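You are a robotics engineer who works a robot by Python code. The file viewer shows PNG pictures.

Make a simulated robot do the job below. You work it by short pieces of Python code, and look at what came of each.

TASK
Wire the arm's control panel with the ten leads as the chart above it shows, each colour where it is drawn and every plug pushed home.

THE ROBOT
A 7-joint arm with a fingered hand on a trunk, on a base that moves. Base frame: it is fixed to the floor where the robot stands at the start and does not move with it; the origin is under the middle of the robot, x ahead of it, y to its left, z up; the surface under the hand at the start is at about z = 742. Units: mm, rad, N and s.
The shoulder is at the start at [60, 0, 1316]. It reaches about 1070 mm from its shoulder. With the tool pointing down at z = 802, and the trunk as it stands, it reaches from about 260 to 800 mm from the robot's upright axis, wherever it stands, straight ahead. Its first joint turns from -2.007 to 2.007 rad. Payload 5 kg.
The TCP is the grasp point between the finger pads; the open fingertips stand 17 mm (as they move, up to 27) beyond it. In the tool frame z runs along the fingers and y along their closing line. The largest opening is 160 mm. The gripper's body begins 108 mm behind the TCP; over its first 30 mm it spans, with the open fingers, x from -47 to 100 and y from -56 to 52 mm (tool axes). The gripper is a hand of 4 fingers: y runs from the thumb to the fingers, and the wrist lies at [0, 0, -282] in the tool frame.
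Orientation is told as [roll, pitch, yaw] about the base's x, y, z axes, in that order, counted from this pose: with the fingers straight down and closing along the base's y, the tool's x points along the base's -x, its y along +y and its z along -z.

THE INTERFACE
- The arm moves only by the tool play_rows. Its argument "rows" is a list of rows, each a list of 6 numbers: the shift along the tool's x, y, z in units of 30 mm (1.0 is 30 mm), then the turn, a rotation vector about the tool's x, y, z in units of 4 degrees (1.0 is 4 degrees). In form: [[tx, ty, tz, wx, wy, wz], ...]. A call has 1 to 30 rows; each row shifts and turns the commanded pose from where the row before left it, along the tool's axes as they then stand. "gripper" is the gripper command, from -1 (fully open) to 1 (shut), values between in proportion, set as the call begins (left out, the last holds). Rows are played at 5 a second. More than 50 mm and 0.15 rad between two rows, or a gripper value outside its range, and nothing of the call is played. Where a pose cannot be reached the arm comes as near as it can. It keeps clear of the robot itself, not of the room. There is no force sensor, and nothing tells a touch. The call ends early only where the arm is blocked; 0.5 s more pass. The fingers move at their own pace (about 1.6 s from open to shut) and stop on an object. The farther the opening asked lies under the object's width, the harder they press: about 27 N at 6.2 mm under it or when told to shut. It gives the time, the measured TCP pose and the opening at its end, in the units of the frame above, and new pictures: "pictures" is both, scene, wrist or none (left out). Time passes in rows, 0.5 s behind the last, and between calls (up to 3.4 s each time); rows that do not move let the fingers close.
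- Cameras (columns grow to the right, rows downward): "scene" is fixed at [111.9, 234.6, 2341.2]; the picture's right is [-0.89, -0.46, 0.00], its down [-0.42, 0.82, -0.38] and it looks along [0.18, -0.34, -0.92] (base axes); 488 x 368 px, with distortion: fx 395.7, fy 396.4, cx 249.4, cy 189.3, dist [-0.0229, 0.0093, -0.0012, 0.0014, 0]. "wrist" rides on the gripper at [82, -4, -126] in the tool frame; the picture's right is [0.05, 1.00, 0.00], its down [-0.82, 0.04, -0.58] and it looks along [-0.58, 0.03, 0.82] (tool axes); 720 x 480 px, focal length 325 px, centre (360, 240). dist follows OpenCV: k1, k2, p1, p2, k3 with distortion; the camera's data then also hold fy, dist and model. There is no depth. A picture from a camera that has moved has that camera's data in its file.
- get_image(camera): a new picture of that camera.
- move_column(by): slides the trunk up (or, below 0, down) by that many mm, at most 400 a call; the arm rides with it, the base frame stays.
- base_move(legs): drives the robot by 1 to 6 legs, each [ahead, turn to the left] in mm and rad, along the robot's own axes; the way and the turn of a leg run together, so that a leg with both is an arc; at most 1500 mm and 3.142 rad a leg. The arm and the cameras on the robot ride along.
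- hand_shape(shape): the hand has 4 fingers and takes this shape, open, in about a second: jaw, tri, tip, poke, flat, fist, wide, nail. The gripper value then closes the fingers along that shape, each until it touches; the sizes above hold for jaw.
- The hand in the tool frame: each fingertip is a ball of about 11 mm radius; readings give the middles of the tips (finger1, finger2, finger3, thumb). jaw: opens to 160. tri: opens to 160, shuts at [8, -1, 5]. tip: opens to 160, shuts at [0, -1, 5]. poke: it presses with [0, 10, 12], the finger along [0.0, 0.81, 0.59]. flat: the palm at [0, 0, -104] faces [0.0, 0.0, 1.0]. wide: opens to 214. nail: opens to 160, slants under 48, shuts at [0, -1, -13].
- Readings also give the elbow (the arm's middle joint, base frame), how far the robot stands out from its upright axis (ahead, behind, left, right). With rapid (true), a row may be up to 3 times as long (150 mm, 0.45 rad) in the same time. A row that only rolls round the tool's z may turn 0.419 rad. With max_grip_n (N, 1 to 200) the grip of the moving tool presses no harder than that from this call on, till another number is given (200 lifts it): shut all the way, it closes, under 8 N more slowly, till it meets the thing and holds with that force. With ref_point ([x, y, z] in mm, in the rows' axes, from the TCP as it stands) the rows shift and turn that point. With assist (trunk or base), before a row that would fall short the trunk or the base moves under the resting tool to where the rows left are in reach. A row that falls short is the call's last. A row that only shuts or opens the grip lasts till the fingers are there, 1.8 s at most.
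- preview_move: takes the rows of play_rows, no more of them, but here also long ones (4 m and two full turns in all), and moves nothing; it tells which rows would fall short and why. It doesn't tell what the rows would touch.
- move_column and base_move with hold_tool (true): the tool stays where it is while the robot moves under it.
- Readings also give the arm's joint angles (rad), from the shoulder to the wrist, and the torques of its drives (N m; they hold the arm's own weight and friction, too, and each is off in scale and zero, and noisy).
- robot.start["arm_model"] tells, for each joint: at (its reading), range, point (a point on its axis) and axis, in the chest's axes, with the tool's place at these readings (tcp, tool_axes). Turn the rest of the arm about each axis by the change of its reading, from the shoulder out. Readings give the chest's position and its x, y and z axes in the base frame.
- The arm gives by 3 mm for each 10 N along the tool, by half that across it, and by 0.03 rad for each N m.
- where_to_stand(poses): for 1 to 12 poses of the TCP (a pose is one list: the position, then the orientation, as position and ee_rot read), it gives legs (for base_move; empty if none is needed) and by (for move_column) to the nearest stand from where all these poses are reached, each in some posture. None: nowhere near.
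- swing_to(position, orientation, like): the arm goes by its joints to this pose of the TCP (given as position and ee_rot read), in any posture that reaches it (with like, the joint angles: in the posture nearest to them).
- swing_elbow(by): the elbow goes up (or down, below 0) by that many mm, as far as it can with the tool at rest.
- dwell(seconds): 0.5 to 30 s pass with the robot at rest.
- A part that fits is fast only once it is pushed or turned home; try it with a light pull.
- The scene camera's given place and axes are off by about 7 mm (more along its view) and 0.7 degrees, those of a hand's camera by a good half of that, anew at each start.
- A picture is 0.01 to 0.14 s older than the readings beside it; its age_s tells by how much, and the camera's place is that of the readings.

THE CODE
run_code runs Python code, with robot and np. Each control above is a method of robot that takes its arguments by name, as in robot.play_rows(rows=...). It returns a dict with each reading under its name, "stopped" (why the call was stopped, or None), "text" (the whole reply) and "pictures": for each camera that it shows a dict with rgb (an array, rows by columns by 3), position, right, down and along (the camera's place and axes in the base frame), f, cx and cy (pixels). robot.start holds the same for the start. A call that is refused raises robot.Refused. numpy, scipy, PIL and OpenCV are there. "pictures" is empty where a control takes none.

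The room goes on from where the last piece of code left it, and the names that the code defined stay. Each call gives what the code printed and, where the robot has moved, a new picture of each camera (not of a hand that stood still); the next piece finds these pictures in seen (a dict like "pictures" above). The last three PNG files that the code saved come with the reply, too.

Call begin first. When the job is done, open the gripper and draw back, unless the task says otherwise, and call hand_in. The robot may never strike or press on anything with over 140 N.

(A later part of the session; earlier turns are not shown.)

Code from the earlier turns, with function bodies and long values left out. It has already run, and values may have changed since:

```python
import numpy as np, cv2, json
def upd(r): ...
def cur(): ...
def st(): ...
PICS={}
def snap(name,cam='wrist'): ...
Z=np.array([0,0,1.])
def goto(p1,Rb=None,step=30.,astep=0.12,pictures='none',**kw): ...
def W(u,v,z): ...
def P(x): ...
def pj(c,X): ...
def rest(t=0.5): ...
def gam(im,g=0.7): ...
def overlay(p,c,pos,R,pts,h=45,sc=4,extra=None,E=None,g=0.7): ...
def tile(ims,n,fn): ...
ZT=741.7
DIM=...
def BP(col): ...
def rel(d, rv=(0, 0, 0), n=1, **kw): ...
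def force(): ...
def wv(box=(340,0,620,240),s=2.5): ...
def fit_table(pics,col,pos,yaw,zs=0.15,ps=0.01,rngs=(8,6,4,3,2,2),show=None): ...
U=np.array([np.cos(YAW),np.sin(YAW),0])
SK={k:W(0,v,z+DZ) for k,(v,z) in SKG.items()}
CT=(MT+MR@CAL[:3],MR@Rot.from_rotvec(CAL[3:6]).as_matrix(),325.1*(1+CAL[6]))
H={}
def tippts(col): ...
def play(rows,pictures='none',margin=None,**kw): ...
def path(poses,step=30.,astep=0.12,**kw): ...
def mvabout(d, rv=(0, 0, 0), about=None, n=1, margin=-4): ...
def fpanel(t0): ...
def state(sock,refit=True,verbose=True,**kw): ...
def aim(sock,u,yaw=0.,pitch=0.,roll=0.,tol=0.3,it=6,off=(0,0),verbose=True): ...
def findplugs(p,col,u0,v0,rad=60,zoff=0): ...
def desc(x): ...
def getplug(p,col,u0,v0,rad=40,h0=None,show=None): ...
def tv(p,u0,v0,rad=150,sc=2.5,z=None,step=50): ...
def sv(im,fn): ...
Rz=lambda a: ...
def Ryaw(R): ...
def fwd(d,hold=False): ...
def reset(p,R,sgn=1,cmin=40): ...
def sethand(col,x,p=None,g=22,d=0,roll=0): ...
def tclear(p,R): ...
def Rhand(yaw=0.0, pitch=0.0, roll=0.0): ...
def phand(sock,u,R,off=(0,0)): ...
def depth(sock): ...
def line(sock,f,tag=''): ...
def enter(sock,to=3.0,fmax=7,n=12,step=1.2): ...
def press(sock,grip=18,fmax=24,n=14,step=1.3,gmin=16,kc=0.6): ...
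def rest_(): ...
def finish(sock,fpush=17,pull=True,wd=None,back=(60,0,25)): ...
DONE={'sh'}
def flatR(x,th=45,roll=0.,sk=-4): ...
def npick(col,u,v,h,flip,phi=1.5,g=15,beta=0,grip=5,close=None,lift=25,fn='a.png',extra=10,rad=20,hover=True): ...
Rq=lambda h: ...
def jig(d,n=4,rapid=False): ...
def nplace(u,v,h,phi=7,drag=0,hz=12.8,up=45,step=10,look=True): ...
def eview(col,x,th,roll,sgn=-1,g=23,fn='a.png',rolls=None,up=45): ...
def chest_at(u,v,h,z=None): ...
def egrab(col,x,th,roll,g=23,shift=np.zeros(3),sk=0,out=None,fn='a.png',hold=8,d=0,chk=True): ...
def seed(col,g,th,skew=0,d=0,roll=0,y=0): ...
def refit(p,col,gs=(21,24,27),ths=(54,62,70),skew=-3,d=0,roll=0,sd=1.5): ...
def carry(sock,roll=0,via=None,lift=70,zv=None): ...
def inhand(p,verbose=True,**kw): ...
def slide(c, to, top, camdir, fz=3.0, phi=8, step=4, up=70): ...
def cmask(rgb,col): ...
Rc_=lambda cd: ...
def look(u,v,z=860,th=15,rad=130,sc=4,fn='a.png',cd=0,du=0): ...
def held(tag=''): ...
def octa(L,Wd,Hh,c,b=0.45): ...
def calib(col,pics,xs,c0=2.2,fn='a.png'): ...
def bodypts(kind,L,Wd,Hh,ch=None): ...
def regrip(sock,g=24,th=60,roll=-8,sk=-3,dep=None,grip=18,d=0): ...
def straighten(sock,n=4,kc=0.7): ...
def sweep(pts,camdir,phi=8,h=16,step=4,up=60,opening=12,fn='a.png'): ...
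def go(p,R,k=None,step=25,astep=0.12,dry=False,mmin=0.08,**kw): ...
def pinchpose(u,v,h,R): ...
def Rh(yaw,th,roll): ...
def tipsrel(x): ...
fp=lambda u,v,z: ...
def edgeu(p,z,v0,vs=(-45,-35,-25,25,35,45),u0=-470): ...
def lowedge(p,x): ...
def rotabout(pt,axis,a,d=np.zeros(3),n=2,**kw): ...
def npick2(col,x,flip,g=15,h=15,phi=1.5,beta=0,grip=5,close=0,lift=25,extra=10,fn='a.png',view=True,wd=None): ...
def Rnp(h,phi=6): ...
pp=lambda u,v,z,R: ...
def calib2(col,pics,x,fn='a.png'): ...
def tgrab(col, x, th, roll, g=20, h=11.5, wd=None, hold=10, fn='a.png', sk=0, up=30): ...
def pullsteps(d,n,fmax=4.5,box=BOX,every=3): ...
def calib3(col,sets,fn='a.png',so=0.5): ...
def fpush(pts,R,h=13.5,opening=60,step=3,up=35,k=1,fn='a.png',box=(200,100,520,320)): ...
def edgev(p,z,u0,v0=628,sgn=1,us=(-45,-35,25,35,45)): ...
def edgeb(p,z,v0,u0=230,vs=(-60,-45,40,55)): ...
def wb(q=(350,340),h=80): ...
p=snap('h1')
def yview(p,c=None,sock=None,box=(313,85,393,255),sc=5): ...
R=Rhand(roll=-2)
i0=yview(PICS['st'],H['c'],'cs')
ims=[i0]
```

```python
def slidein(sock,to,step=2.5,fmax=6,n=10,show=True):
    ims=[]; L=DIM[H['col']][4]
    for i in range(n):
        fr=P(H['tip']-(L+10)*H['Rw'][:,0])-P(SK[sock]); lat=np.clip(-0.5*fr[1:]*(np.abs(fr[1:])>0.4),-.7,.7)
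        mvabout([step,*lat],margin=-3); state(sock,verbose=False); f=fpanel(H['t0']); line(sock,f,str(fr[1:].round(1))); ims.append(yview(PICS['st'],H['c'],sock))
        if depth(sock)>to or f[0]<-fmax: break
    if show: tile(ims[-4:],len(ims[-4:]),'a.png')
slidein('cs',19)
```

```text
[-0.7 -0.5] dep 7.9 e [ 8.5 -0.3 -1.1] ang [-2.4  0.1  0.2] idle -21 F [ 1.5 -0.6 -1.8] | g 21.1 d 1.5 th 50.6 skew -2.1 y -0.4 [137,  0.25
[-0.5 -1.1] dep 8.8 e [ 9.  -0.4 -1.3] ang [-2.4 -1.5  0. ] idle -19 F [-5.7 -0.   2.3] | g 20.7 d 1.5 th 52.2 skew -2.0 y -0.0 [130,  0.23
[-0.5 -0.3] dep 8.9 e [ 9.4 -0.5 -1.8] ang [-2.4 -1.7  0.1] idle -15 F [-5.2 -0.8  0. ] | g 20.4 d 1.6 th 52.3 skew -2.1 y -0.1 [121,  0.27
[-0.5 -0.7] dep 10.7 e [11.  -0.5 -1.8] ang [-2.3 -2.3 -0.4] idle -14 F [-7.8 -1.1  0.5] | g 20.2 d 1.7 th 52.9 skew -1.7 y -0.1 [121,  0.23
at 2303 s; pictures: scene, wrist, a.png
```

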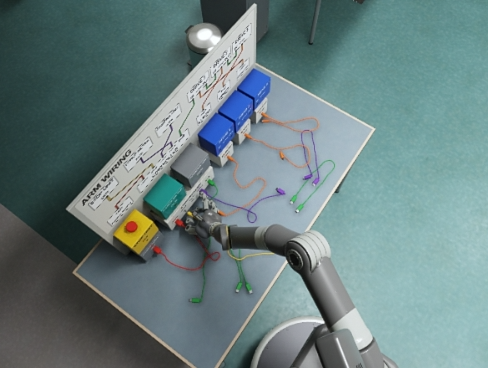

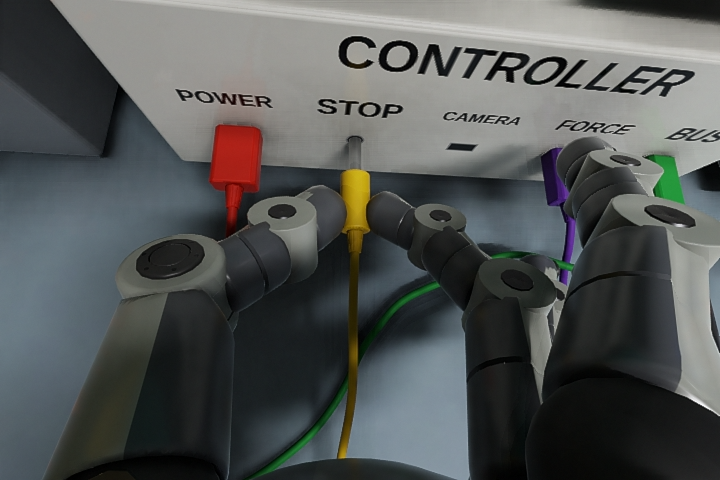

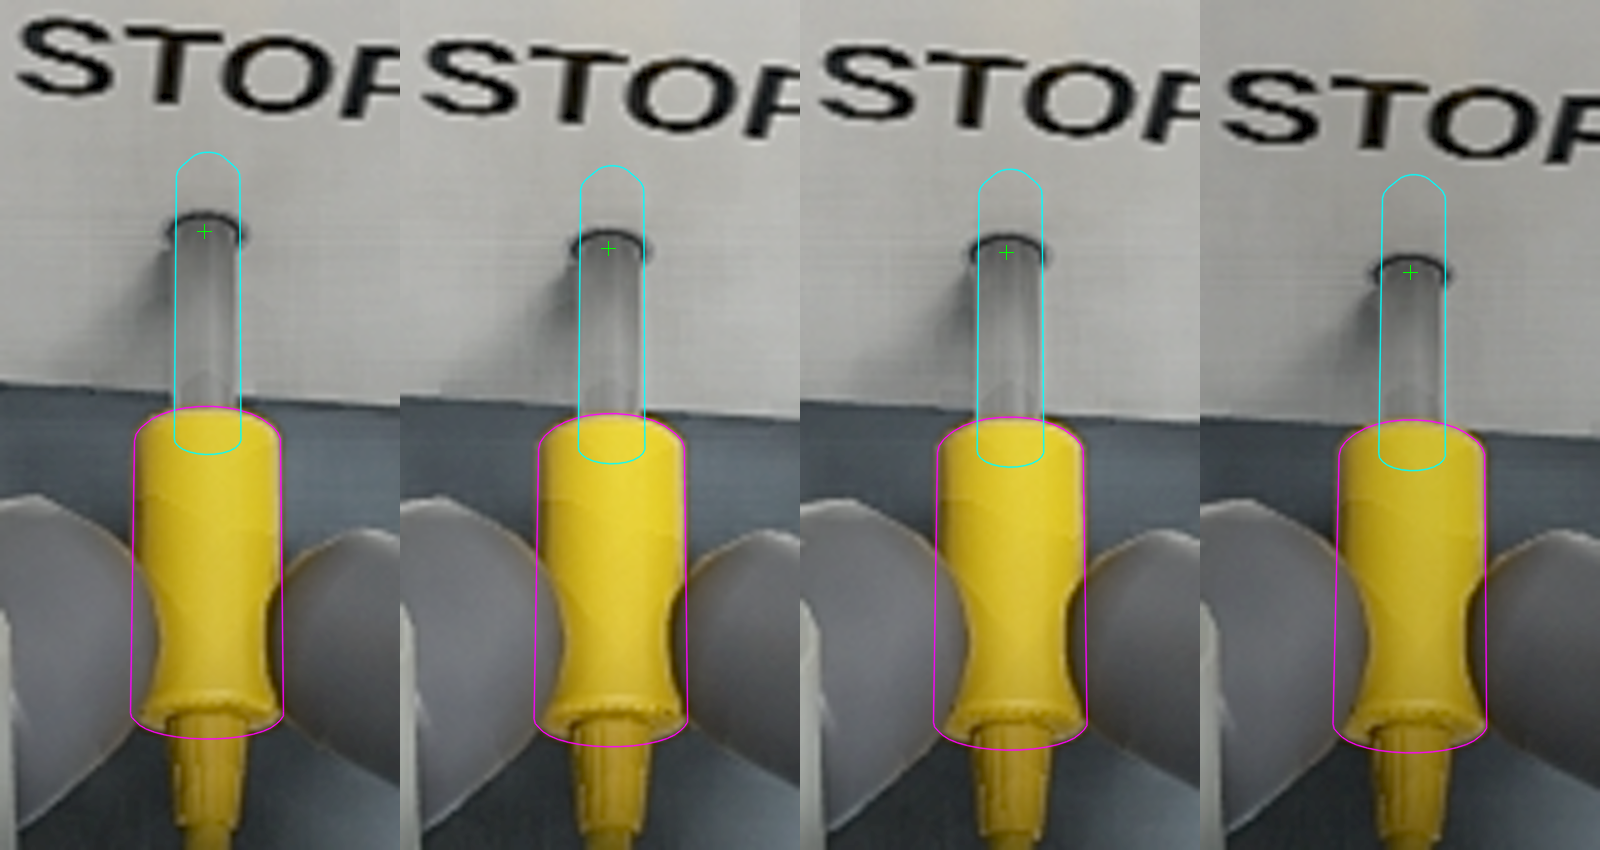

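```python
play([[0]*6]*2,gripper=1,max_grip_n=16,margin=-3); state('cs',verbose=False); ims=[]
for i in range(8):
    a=np.radians(H['ang']+[0,1.0,0]); lat=np.clip(0.5*35*np.array([a[2],a[1]]),-.6,.6)*(np.abs(np.degrees(a[[2,1]]))>[0.7,1.0])
    mvabout([2,*lat],margin=-5); state('cs',verbose=False); f=fpanel(H['t0']); line('cs',f); ims.append(yview(PICS['st'],H['c'],'cs'))
    if depth('cs')>18.5 or f[0]<-18 or H['idle']>-4: break
tile(ims[-4:],len(ims[-4:]),'a.png')
```

```text
dep 10.9 e [11.6 -0.6 -3. ] ang [-2.3 -3.2 -0.4] idle -13 F [-12.    0.1   2.6] | g 20.0 d 1.7 th 53.7 skew -1.9 y 0.0 [118, 6 0.27
 dep 14.8 e [15.2 -0.7 -2.4] ang [-2.4 -3.  -0.8] idle -10 F [-7.  -0.8  0.6] | g 19.9 d 1.6 th 53.6 skew -1.5 y -0.0 [118,  0.22
 dep 14.9 e [15.3 -0.8 -3.1] ang [-2.4 -3.8 -0.9] idle -9 F [-12.4   0.    3.7] | g 20.0 d 1.5 th 54.5 skew -1.5 y -0.1 [118,  0.2
 dep 15.1 e [15.6 -0.7 -2.8] ang [-2.4 -3.3 -0.6] idle -9 F [-14.8   1.    4.2] | g 19.6 d 1.5 th 53.9 skew -1.7 y -0.1 [118,  0.21
 dep 15.2 e [15.8 -0.7 -3.5] ang [-2.4 -3.9 -0.5] idle -8 F [-17.2   1.4   5.3] | g 19.5 d 1.6 th 54.4 skew -1.8 y -0.0 [117,  0.2
 dep 15.4 e [16.  -0.5 -3. ] ang [-2.3 -3.1 -0.2] idle -8 F [-18.9   0.5   3.8] | g 19.2 d 1.7 th 53.6 skew -2.0 y 0.1 [118, 6 0.29
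at 2307 s; pictures: scene, wrist, a.png
```

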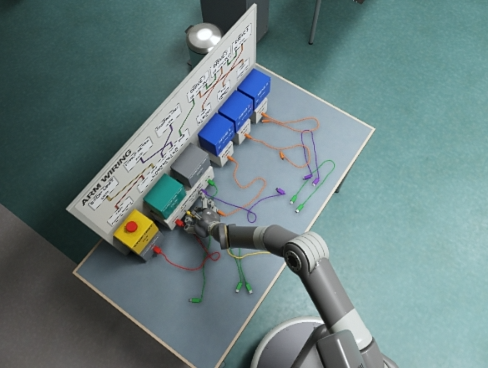

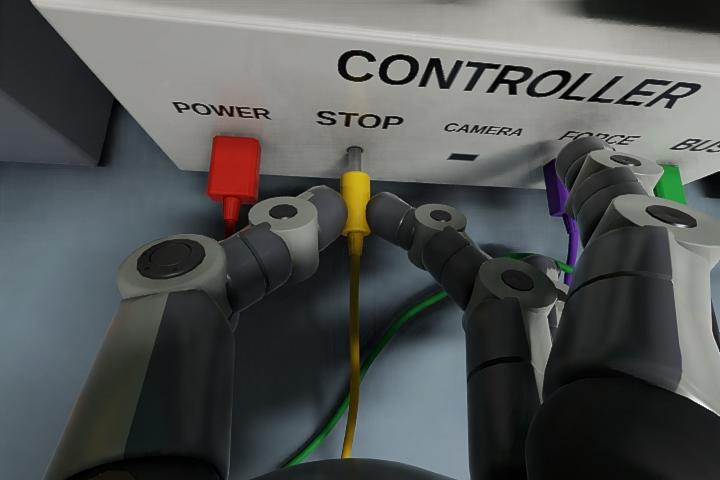

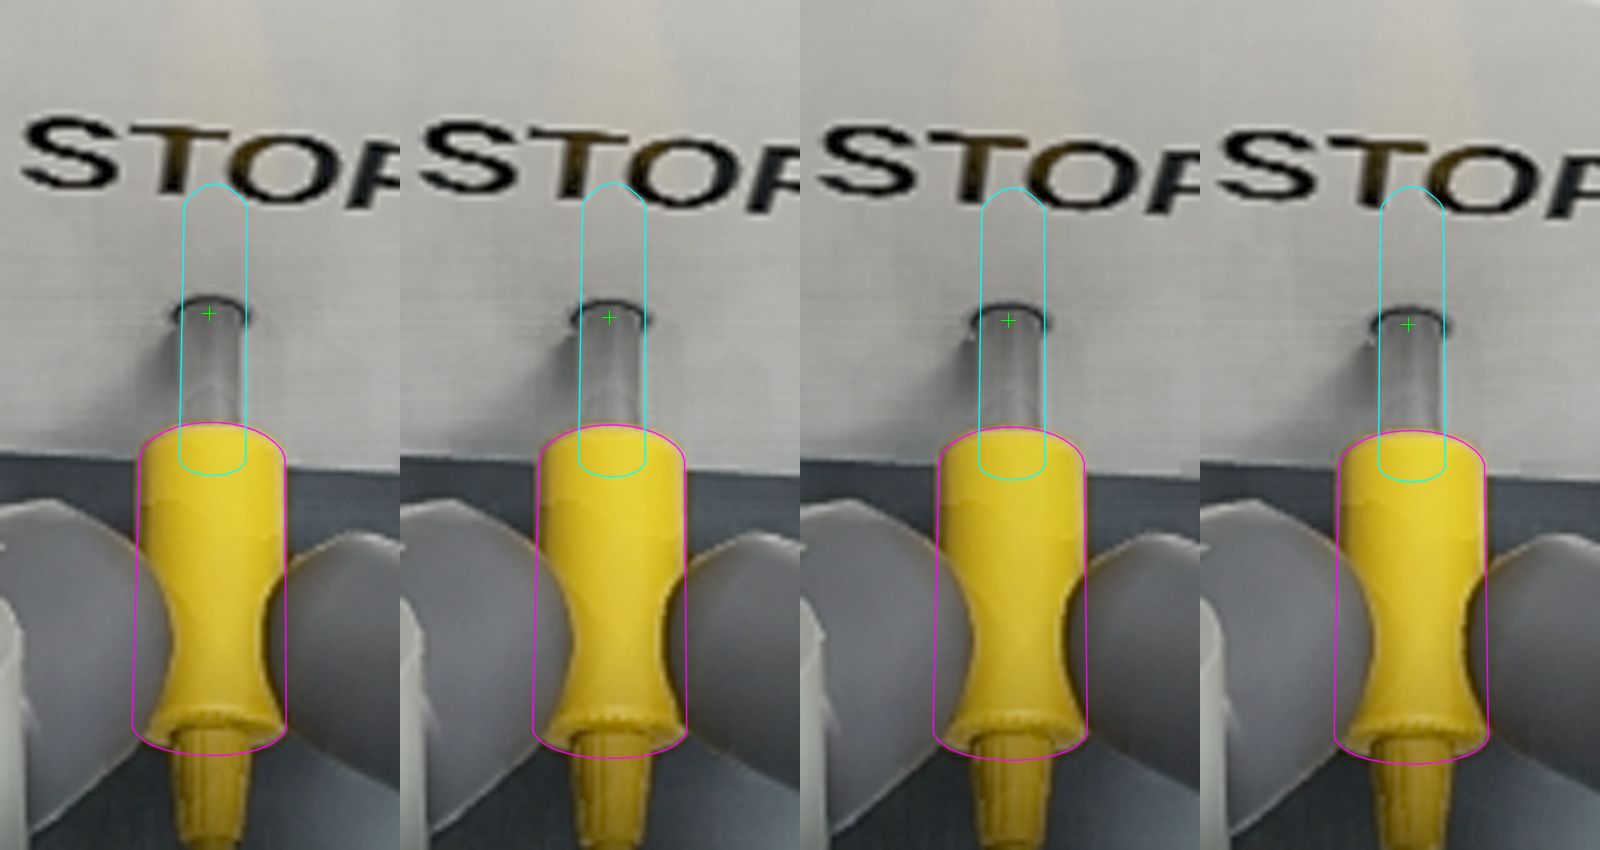

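```python
regrip('cs',g=23.5,th=60,roll=-2,sk=-3,dep=15.1,grip=18); sv(yview(PICS['st'],H['c'],'cs'),'b.png')
```

```text
regrip dep 16.7 e [16.6  0.2  2. ] ang [ 0.   3.5 -0.6] idle -23 F [ 2.8 -0.8 -0.7] | g 23.7 d 0.4 th 56.1 skew -5.0 y -0.1 [127,  0.29
at 2315 s; pictures: scene, wrist, a.png, b.png
```

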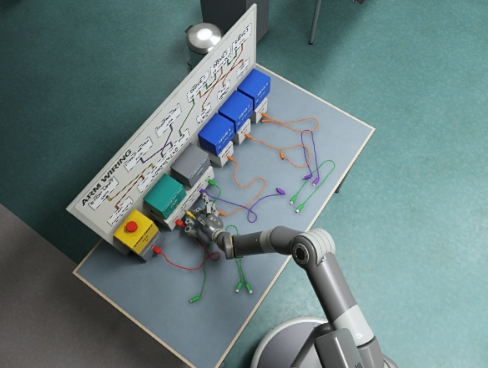

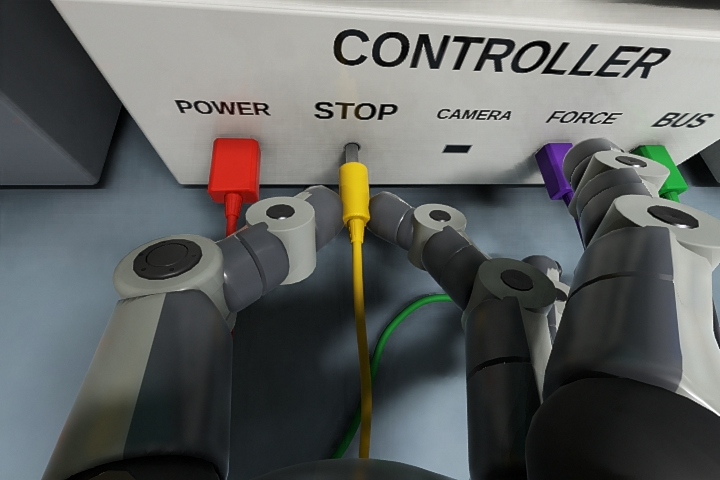

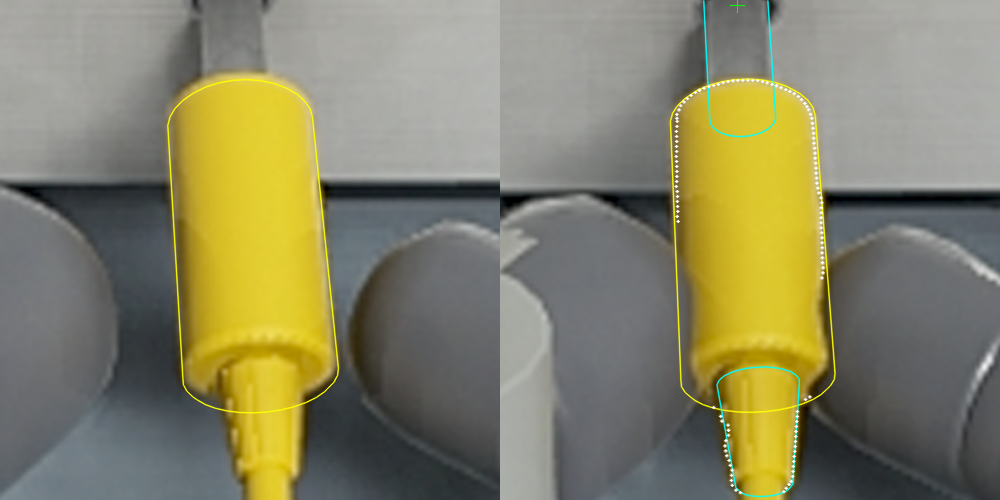

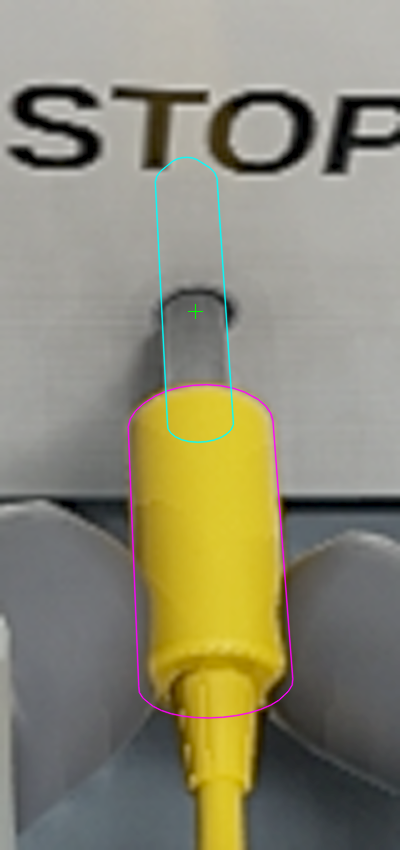

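```python
DIM['yellow']=('cyl',28,13,13,30.4); state('cs'); state('cs'); ims=[]
for i in range(9):
    mvabout([1.5,0,0],margin=-5); state('cs',verbose=False); f=fpanel(H['t0']); line('cs',f,str(H['fit']['bias'])); ims.append(yview(PICS['st'],H['c'],'cs'))
    if f[0]<-21 or H['idle']>-3: break
tile(ims[-4:],len(ims[-4:]),'a.png')
```

```text
tip [16.28 -0.11  1.59] roll,up,left [ 0.  2. -1.] idle -23.2 k 44 | g 23.4 d -0.6 th 57.6 skew -4.7 y -0.2 [129, 81, 0.13, 0.14]
tip [16.31 -0.13  1.54] roll,up,left [ 0.   2.  -1.1] idle -23.2 k 44 | g 23.4 d -0.6 th 57.7 skew -4.7 y -0.2 [128, 81, 0.12, 0.13]
0.15 dep 16.7 e [16.4 -0.2  1.1] ang [ 0.1  1.5 -1. ] idle -20 F [ 1.4 -1.5 -2.5] | g 23.5 d -0.6 th 58.1 skew -4.7 y -0.1 [125, 0.11
0.14 dep 17.4 e [16.8 -0.1  1.3] ang [ 0.1  1.  -0.8] idle -20 F [-2.5 -1.  -1.1] | g 23.2 d -0.6 th 58.6 skew -5.0 y -0.1 [126, 0.1
0.19 dep 17.9 e [17.5 -0.1  1.7] ang [ 0.1  2.2 -1. ] idle -19 F [-3.2 -2.  -1.4] | g 23.0 d -0.6 th 57.3 skew -4.8 y 0.1 [126,  0.13
0.19 dep 18.7 e [18.3 -0.1  1.1] ang [ 0.1  1.1 -0.7] idle -18 F [-4.9 -1.4 -1.5] | g 23.1 d -0.6 th 58.4 skew -5.1 y 0.1 [124,  0.11
0.17 dep 19.4 e [19.  -0.   1.6] ang [ 0.1  2.1 -0.7] idle -17 F [-9.6 -0.6  1.1] | g 22.9 d -0.5 th 57.4 skew -5.1 y 0.2 [125,  0.12
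0.2 dep 19.7 e [19.5 -0.1  0.8] ang [ 0.1  1.2 -0.8] idle -17 F [-8.1 -1.6 -1. ] | g 22.9 d -0.6 th 58.3 skew -5.1 y 0.2 [123,  0.11
0.17 dep 20.0 e [19.7 -0.   1.6] ang [ 0.1  2.2 -0.6] idle -16 F [-10.1  -0.   -0.3] | g 22.7 d -0.5 th 57.2 skew -5.2 y 0.2 [124,  0.14
0.2 dep 23.9 e [23.7 -0.1  1. ] ang [ 0.1  1.4 -0.6] idle -12 F [-8.9 -0.6 -0.1] | g 22.8 d -0.6 th 58.1 skew -5.2 y 0.2 [124,  0.11
0.21 dep 24.6 e [24.5 -0.2  0.7] ang [ 0.1  1.  -0.7] idle -12 F [-8.  -1.1 -1. ] | g 22.8 d -0.6 th 58.4 skew -5.2 y 0.2 [124,  0.1
at 2319 s; pictures: scene, wrist, a.png
```

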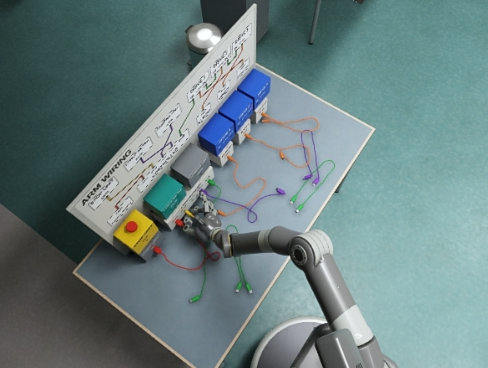

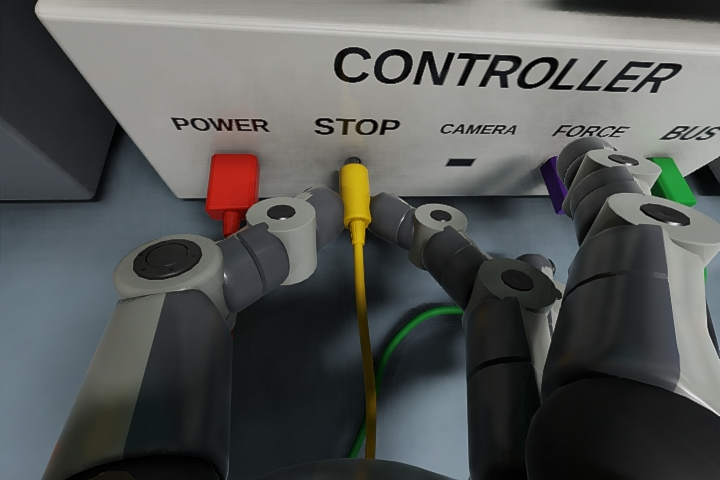

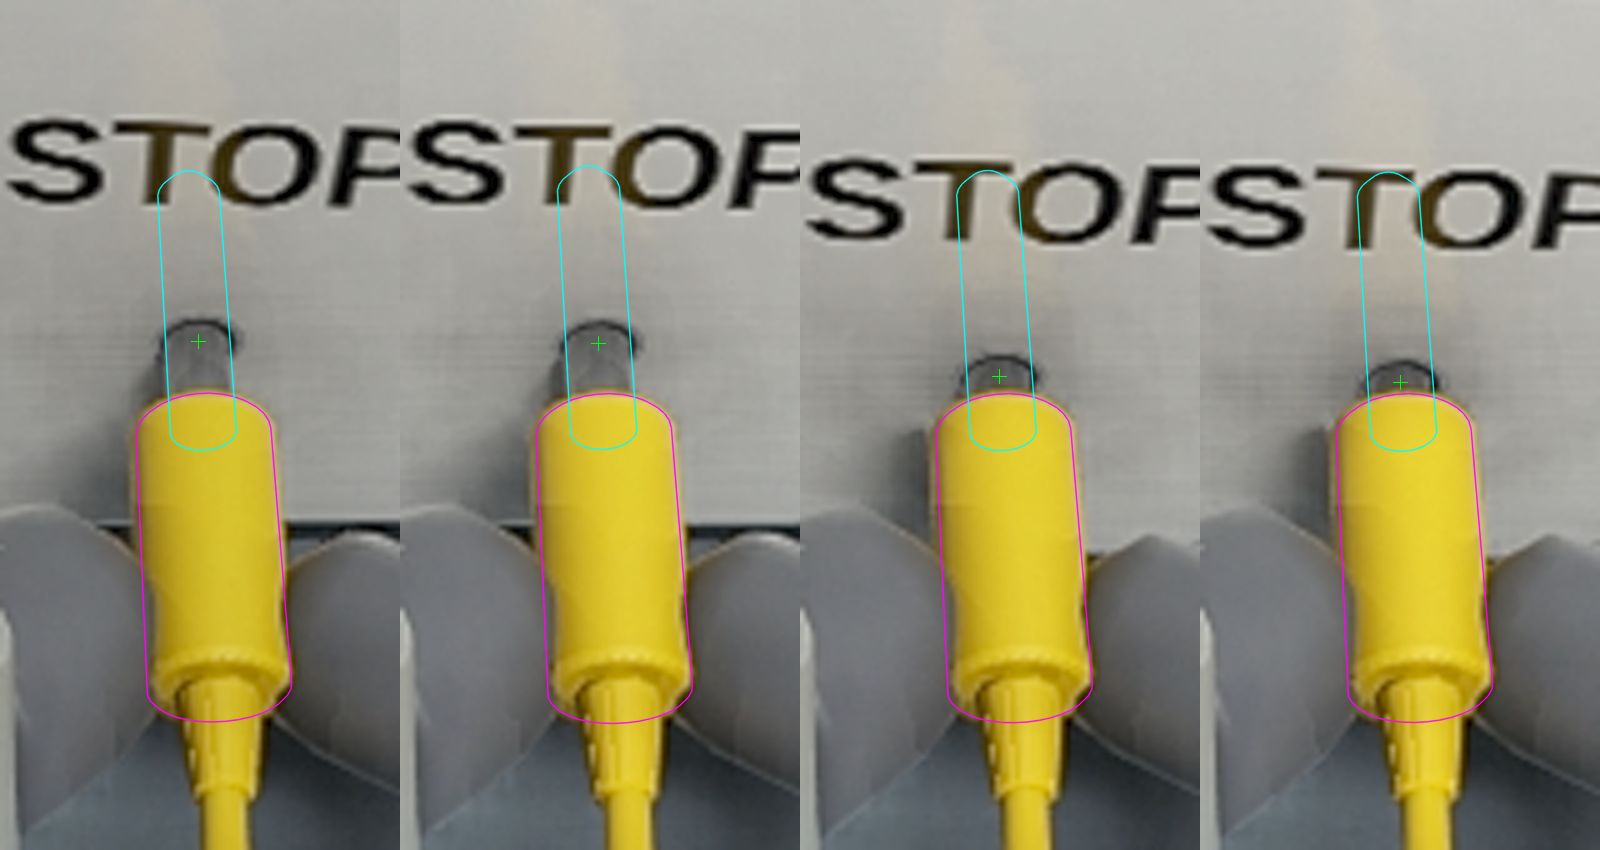

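```python
ims=[]
for i in range(12):
    f=fpanel(H['t0']); lat=np.clip(0.12*f[1:]*(np.abs(f[1:])>2),-.5,.5)
    mvabout([1.3,*lat],margin=-6); state('cs',verbose=False); f=fpanel(H['t0']); line('cs',f); ims.append(yview(PICS['st'],H['c'],'cs'))
    if f[0]<-21 or H['idle']>-1 or H['g']<17: break
tile(ims[-4:],len(ims[-4:]),'a.png')
```

```text
dep 25.8 e [25.5 -0.1  1.4] ang [ 0.1  2.  -0.6] idle -11 F [-8.7 -1.1 -0.1] | g 22.8 d -0.5 th 57.4 skew -5.2 y 0.3 [123,  0.11
 dep 27.5 e [27.2 -0.1  1.5] ang [ 0.1  2.2 -0.4] idle -9 F [-9.2 -0.4  0. ] | g 22.8 d -0.5 th 57.2 skew -5.4 y 0.2 [123,  0.11
 dep 28.5 e [28.3 -0.2  1.2] ang [ 0.1  1.7 -0.5] idle -8 F [-8.3 -0.6 -0.9] | g 22.8 d -0.5 th 57.7 skew -5.2 y 0.3 [124,  0.09
 dep 30.1 e [29.9 -0.2  1. ] ang [ 0.1  1.4 -0.6] idle -6 F [-8.9 -0.9 -1. ] | g 22.8 d -0.5 th 58.1 skew -5.2 y 0.3 [124,  0.09
 dep 30.7 e [30.5 -0.3  1. ] ang [ 0.1  1.3 -0.6] idle -6 F [-14.   -0.9   0.9] | g 22.8 d -0.4 th 58.1 skew -5.2 y 0.3 [125,  0.1
 dep 30.8 e [30.6 -0.2  1.2] ang [ 0.1  1.7 -0.4] idle -5 F [-14.5  -0.9  -0.3] | g 22.5 d -0.4 th 57.7 skew -5.4 y 0.3 [123,  0.09
 dep 30.8 e [30.7 -0.2  1. ] ang [ 0.1  1.8 -0.3] idle -5 F [-17.6  -0.6   0.4] | g 22.5 d -0.2 th 57.5 skew -5.5 y 0.5 [131,  0.11
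 dep 30.8 e [30.7 -0.2  1.4] ang [ 0.1  2.3 -0.3] idle -5 F [-16.4  -0.9  -2.2] | g 22.4 d -0.1 th 57.0 skew -5.5 y 0.8 [127,  0.14
 dep 30.8 e [30.5 -0.2  1.5] ang [ 0.2  2.1 -0.2] idle -4 F [-19.9  -0.4  -1.4] | g 22.4 d -0.1 th 57.2 skew -5.5 y 0.9 [126,  0.11
 dep 30.8 e [30.7 -0.2  1.2] ang [ 0.2  2.  -0.2] idle -4 F [-21.1   0.8  -1.1] | g 22.0 d -0.2 th 57.2 skew -5.6 y 1.4 [122,  0.09
at 2323 s; pictures: scene, wrist, a.png
```

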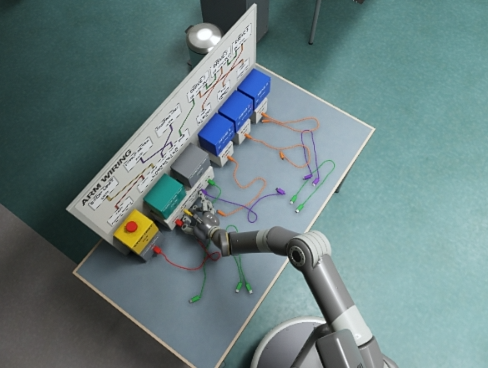

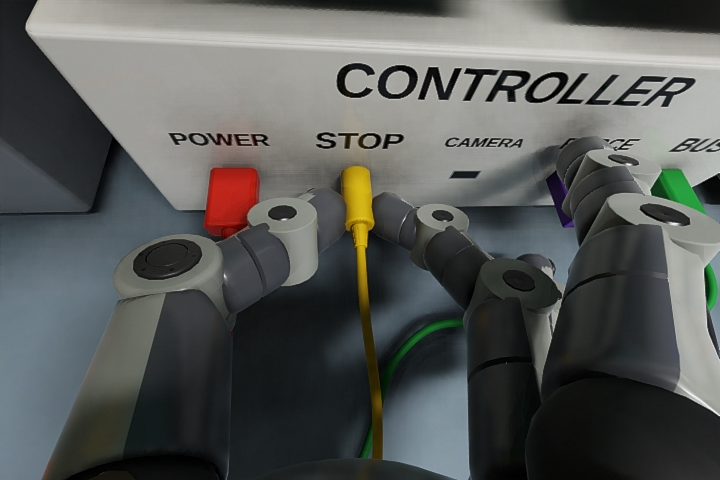

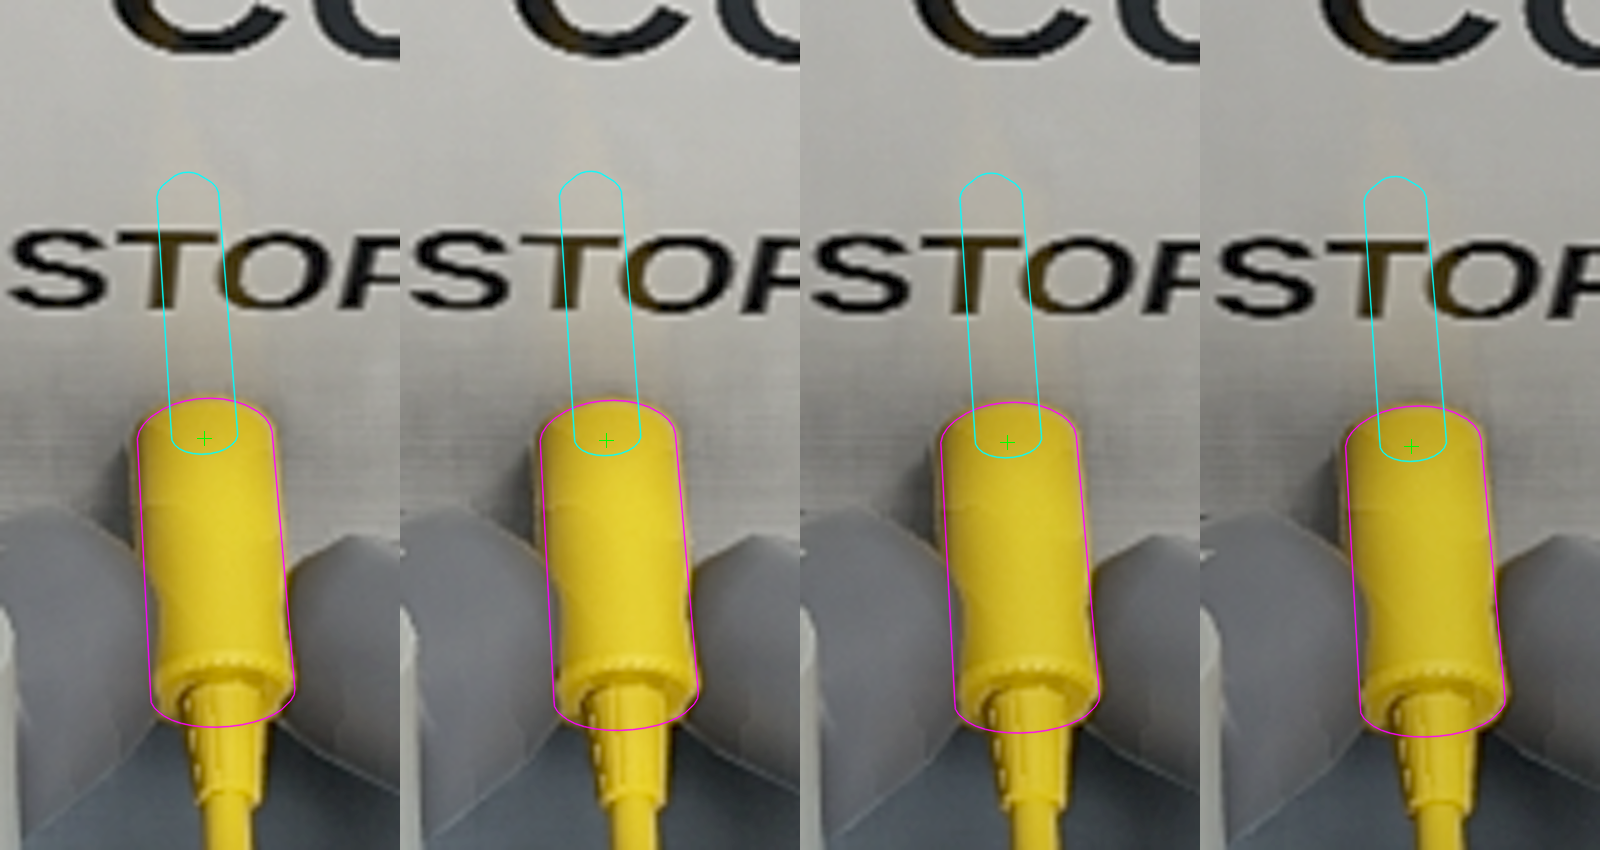

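```python
finish('cs',fpush=12); DONE.add('cs'); sv(wv((100,60,620,300),2.5),'a.png')
```

```text
push dep 30.9 e [31.  -0.2  1.1] ang [ 0.2  2.4 -0.1] idle -3 F [-21.8   0.   -1.9] | g 21.6 d -0.1 th 56.9 skew -5.7 y 1.8 [120,  0.1
ease dep 30.9 e [30.9 -0.1  1.4] ang [0.  2.5 0. ] idle -4 F [ 0.7 -1.2 -5.4] | g 22.0 d -0.1 th 56.9 skew -5.7 y 1.5 [124,  0.09
pull dep 31.0 e [30.7 -0.2  1.5] ang [ 0.   2.  -0.1] idle -4 F [ 2.4 -2.  -6.2] | g 22.1 d -0.3 th 57.5 skew -5.6 y 1.4 [123,  0.12
pull dep 31.0 e [30.7 -0.2  1.1] ang [ 0.1  1.4 -0.3] idle -4 F [ 3.4 -1.3 -6.4] | g 22.2 d -0.3 th 58.2 skew -5.5 y 1.4 [123,  0.1
pull dep 31.0 e [30.5 -0.2  1.2] ang [ 0.   1.1 -0.2] idle -5 F [ 3.3 -0.8 -2.8] | g 22.7 d -0.3 th 58.5 skew -5.5 y 1.0 [124,  0.11
pull dep 31.0 e [30.6 -0.2  1.1] ang [ 0.   1.1 -0.3] idle -5 F [ 9.6 -1.9 -5.9] | g 22.5 d -0.4 th 58.5 skew -5.5 y 1.0 [128,  0.1
re dep 30.9 e [30.5 -0.3  1.1] ang [ 0.   0.9 -0.3] idle -5 F [ 4.6 -1.3 -6.2] | g 22.7 d -0.3 th 58.7 skew -5.4 y 1.1 [125,  0.12
re dep 31.0 e [30.5 -0.2  1.3] ang [ 0.1  1.4 -0.3] idle -5 F [-4.9  0.2 -2.1] | g 22.4 d -0.2 th 58.2 skew -5.5 y 1.2 [124,  0.11
ease dep 31.0 e [30.6 -0.2  1.4] ang [ 0.   1.6 -0.2] idle -4 F [ 1.  -0.6 -4.7] | g 22.3 d -0.2 th 58.0 skew -5.5 y 1.2 [122,  0.13
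home depth 30.9 under pull 30.954851821212507
at 2333 s; pictures: scene, wrist, a.png
```

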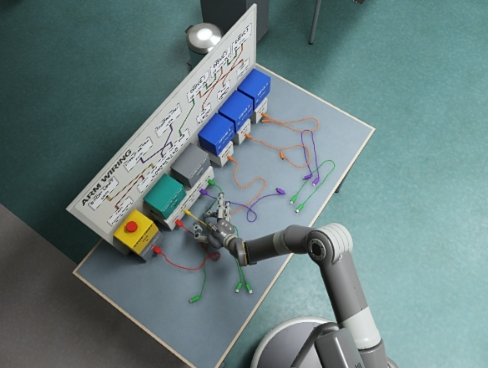

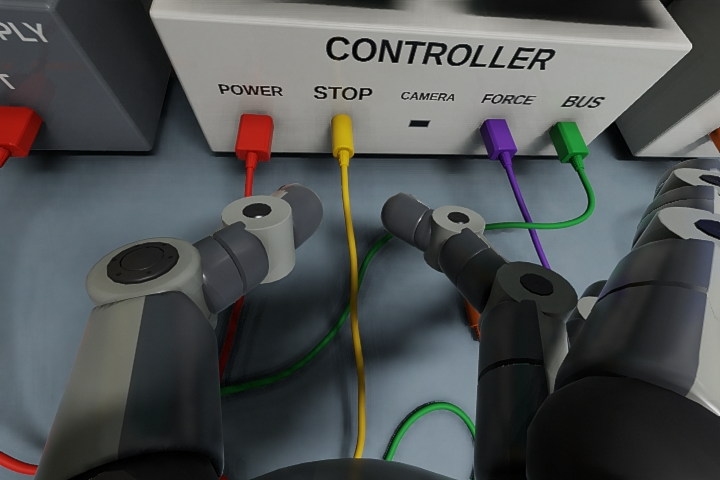

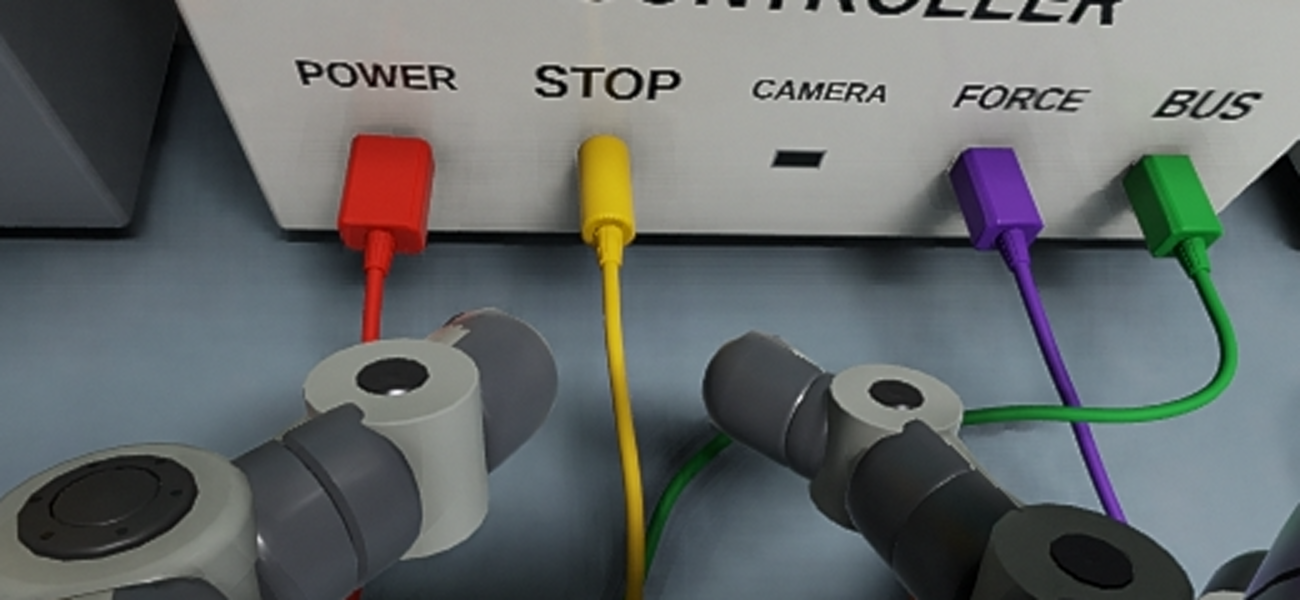

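```python
goto(W(-170,150,880),cur()[1]); go(W(-330,40,900),Rh(-50,50,0),gripper=-1); go(W(-440,10,ZT+110),Rh(-88,45,8)); rest(); p=snap('o'); sv(tv(p,-400,50,110,4.5,step=20),'a.png'); print([desc(o[0]) for o in findplugs(p,'yellow',-440,20,80)])
```

```text
['(-465.0,11.8) h-95.0']
at 2338 s; pictures: scene, wrist, a.png
```

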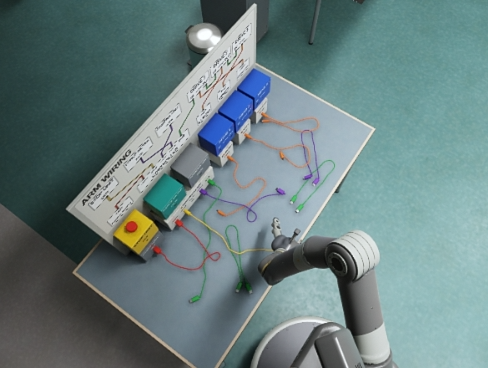

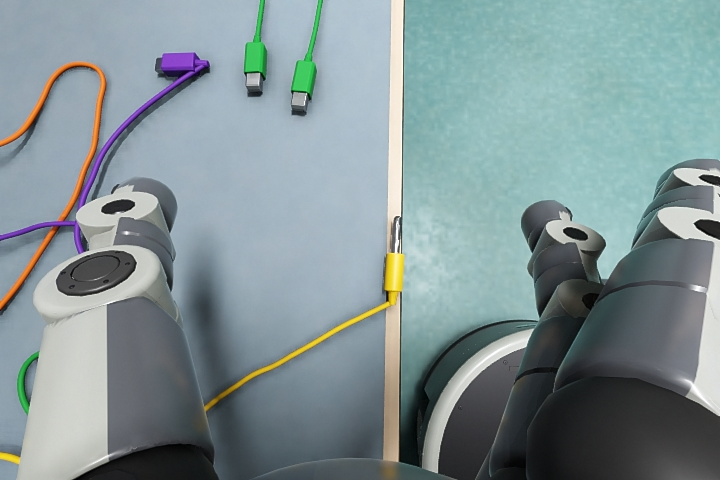

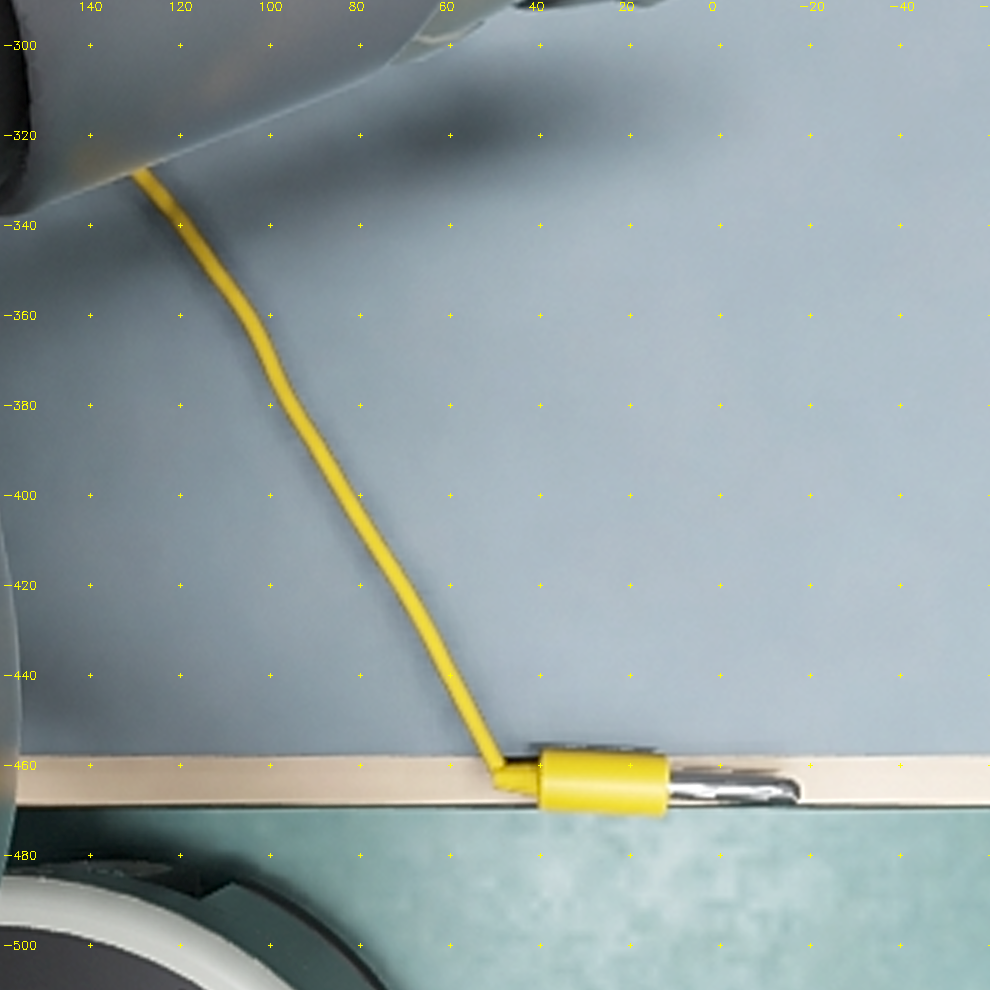

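```python
x=getplug(p,'yellow',-465,12,20); fwd(-80,hold=True)
x2,pics=eview('yellow',x,59,20,rolls=(-8,24),fn='b.png'); xt=fit_table([pics[1]],'yellow',x2[:3],x2[3],rngs=(4,3,2,2)); x2[4:]=0
```

```text
plug yellow P [-464.51   12.5   748.2 ] yaw -92.9 pitch,roll [ 0.01 -0.  ] bias -0.0 n 58 med 0.06
base [-851.02  478.91] -89.9 None []
plug yellow P [-464.45   11.22  744.29] yaw -93.2 pitch,roll [-0.25  0.  ] n 135 med 0.27 sd [0.1  0.17 0.37] [0.35 1.26 0.06]
plug yellow P [-465.71   13.7   748.2 ] yaw -93.3 pitch,roll [-0.01  0.  ] bias 0.22 n 73 med 0.1
at 2349 s; pictures: scene, wrist, b.png
```

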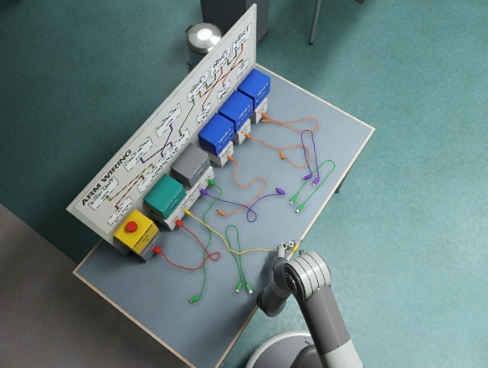

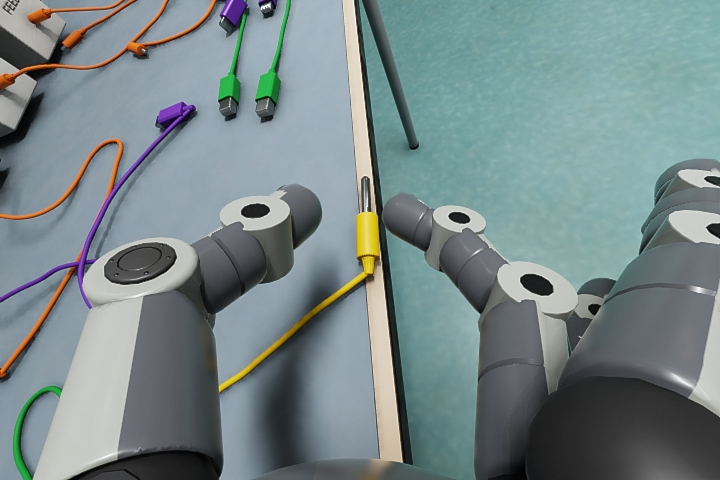

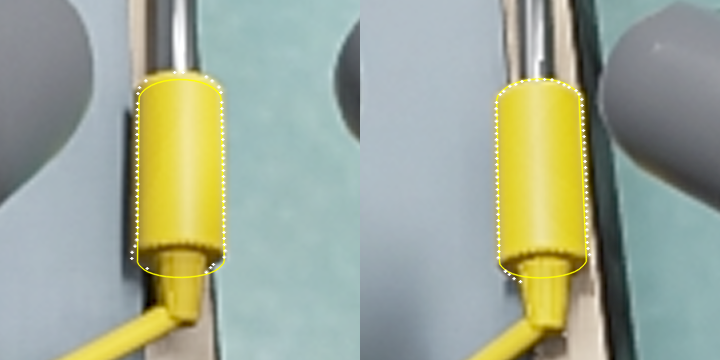

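```python
xm=(x2+xt)/2; xm[4:]=0; xm[2]=747.2
egrab('yellow',xm,59,21,g=23.5,shift=Z*0.3,sk=-2,hold=9)
```

```text
table clearance [31. 58.  8. 54. 86. 60. 49. 35. 17. 37.]
tips [  0.8  -1.2 -47.7  16.5] [ 0.  -0.7 -0.6]
9.9 [[29.4, 113.0, -4.3], [-0.7, 16.7, 6.5], [-29.8, 116.5, -8.1], [0.1, -17.4, 4.5]] [-2.7  0.3 -0.5]
9.1 [[30.4, 108.4, -2.8], [0.0, 16.5, 7.4], [-30.7, 105.8, -1.1], [0.1, -17.4, 4.5]]
   in hand: g 22.1 d 0.0 th 60.7 skew -5.0 y -0.5 [132, 77, -0.04, 0.16]
at 2360 s; pictures: scene, wrist, a.png
```

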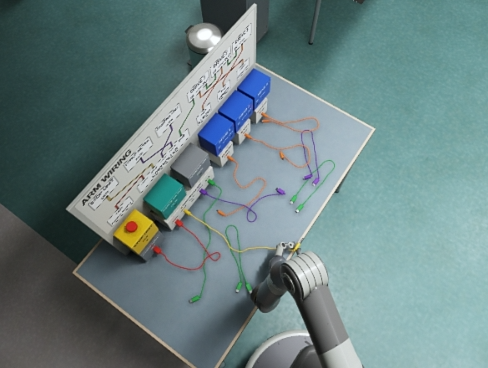

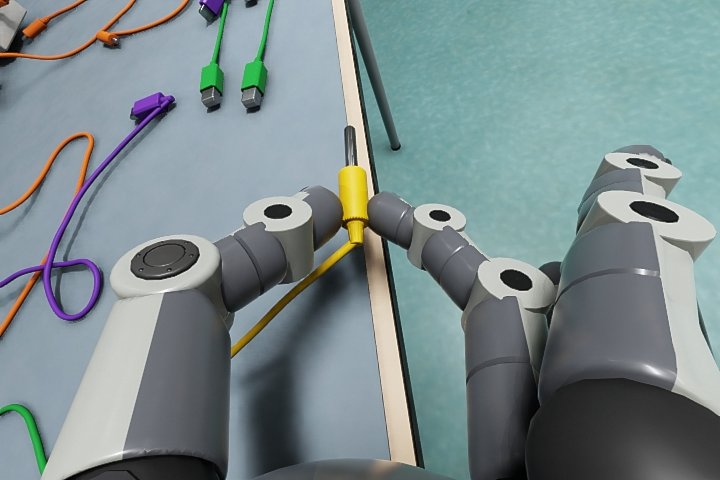

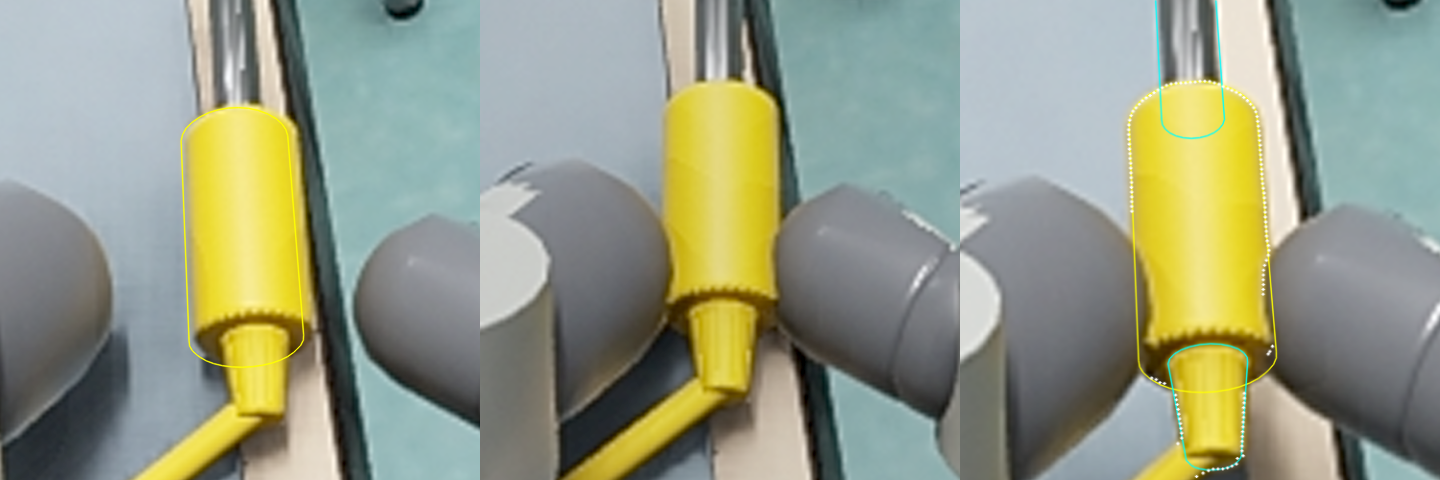

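```python
rel(Z*50+U*30,n=5); go(W(-340,90,ZT+200),Rhand(yaw=-65,roll=0),step=14,astep=0.08); go(W(-260,260,ZT+240),Rhand(yaw=-25,roll=-4),step=14,astep=0.08)
R=Rhand(roll=-6); go(W(-200,360,950),R,step=14,astep=0.08); rest(); p=snap('h1'); inhand(p,rngs=(4,3,2,2)); R=Rhand(roll=-6)
path([(phand('stop',-50,R)+Z*8,R),(phand('stop',-16,R),R)],step=12); rest(); st(); state('stop'); sv(yview(PICS['st'],H['c'],'stop'),'a.png')
```

```text
in hand: g 22.7 d 0.2 th 61.9 skew -5.0 y -0.3 [126, 76, -0.03, 0.18]
pos [562.2, 87.4, 911.7] rot [0.269, 1.068, -3.119] open 8.3 q [-1.122, 0.969, 0.525, 1.817, 0.532, -0.846, 1.035] t 2373.3
tip [-17.38   0.04  -1.25] roll,up,left [-6.  -0.6  0.2] idle -58.2 k 38 | g 22.6 d 0.1 th 61.9 skew -4.9 y -0.2 [116, 67, 0.02, 0.13]
at 2373 s; pictures: scene, wrist, a.png
```

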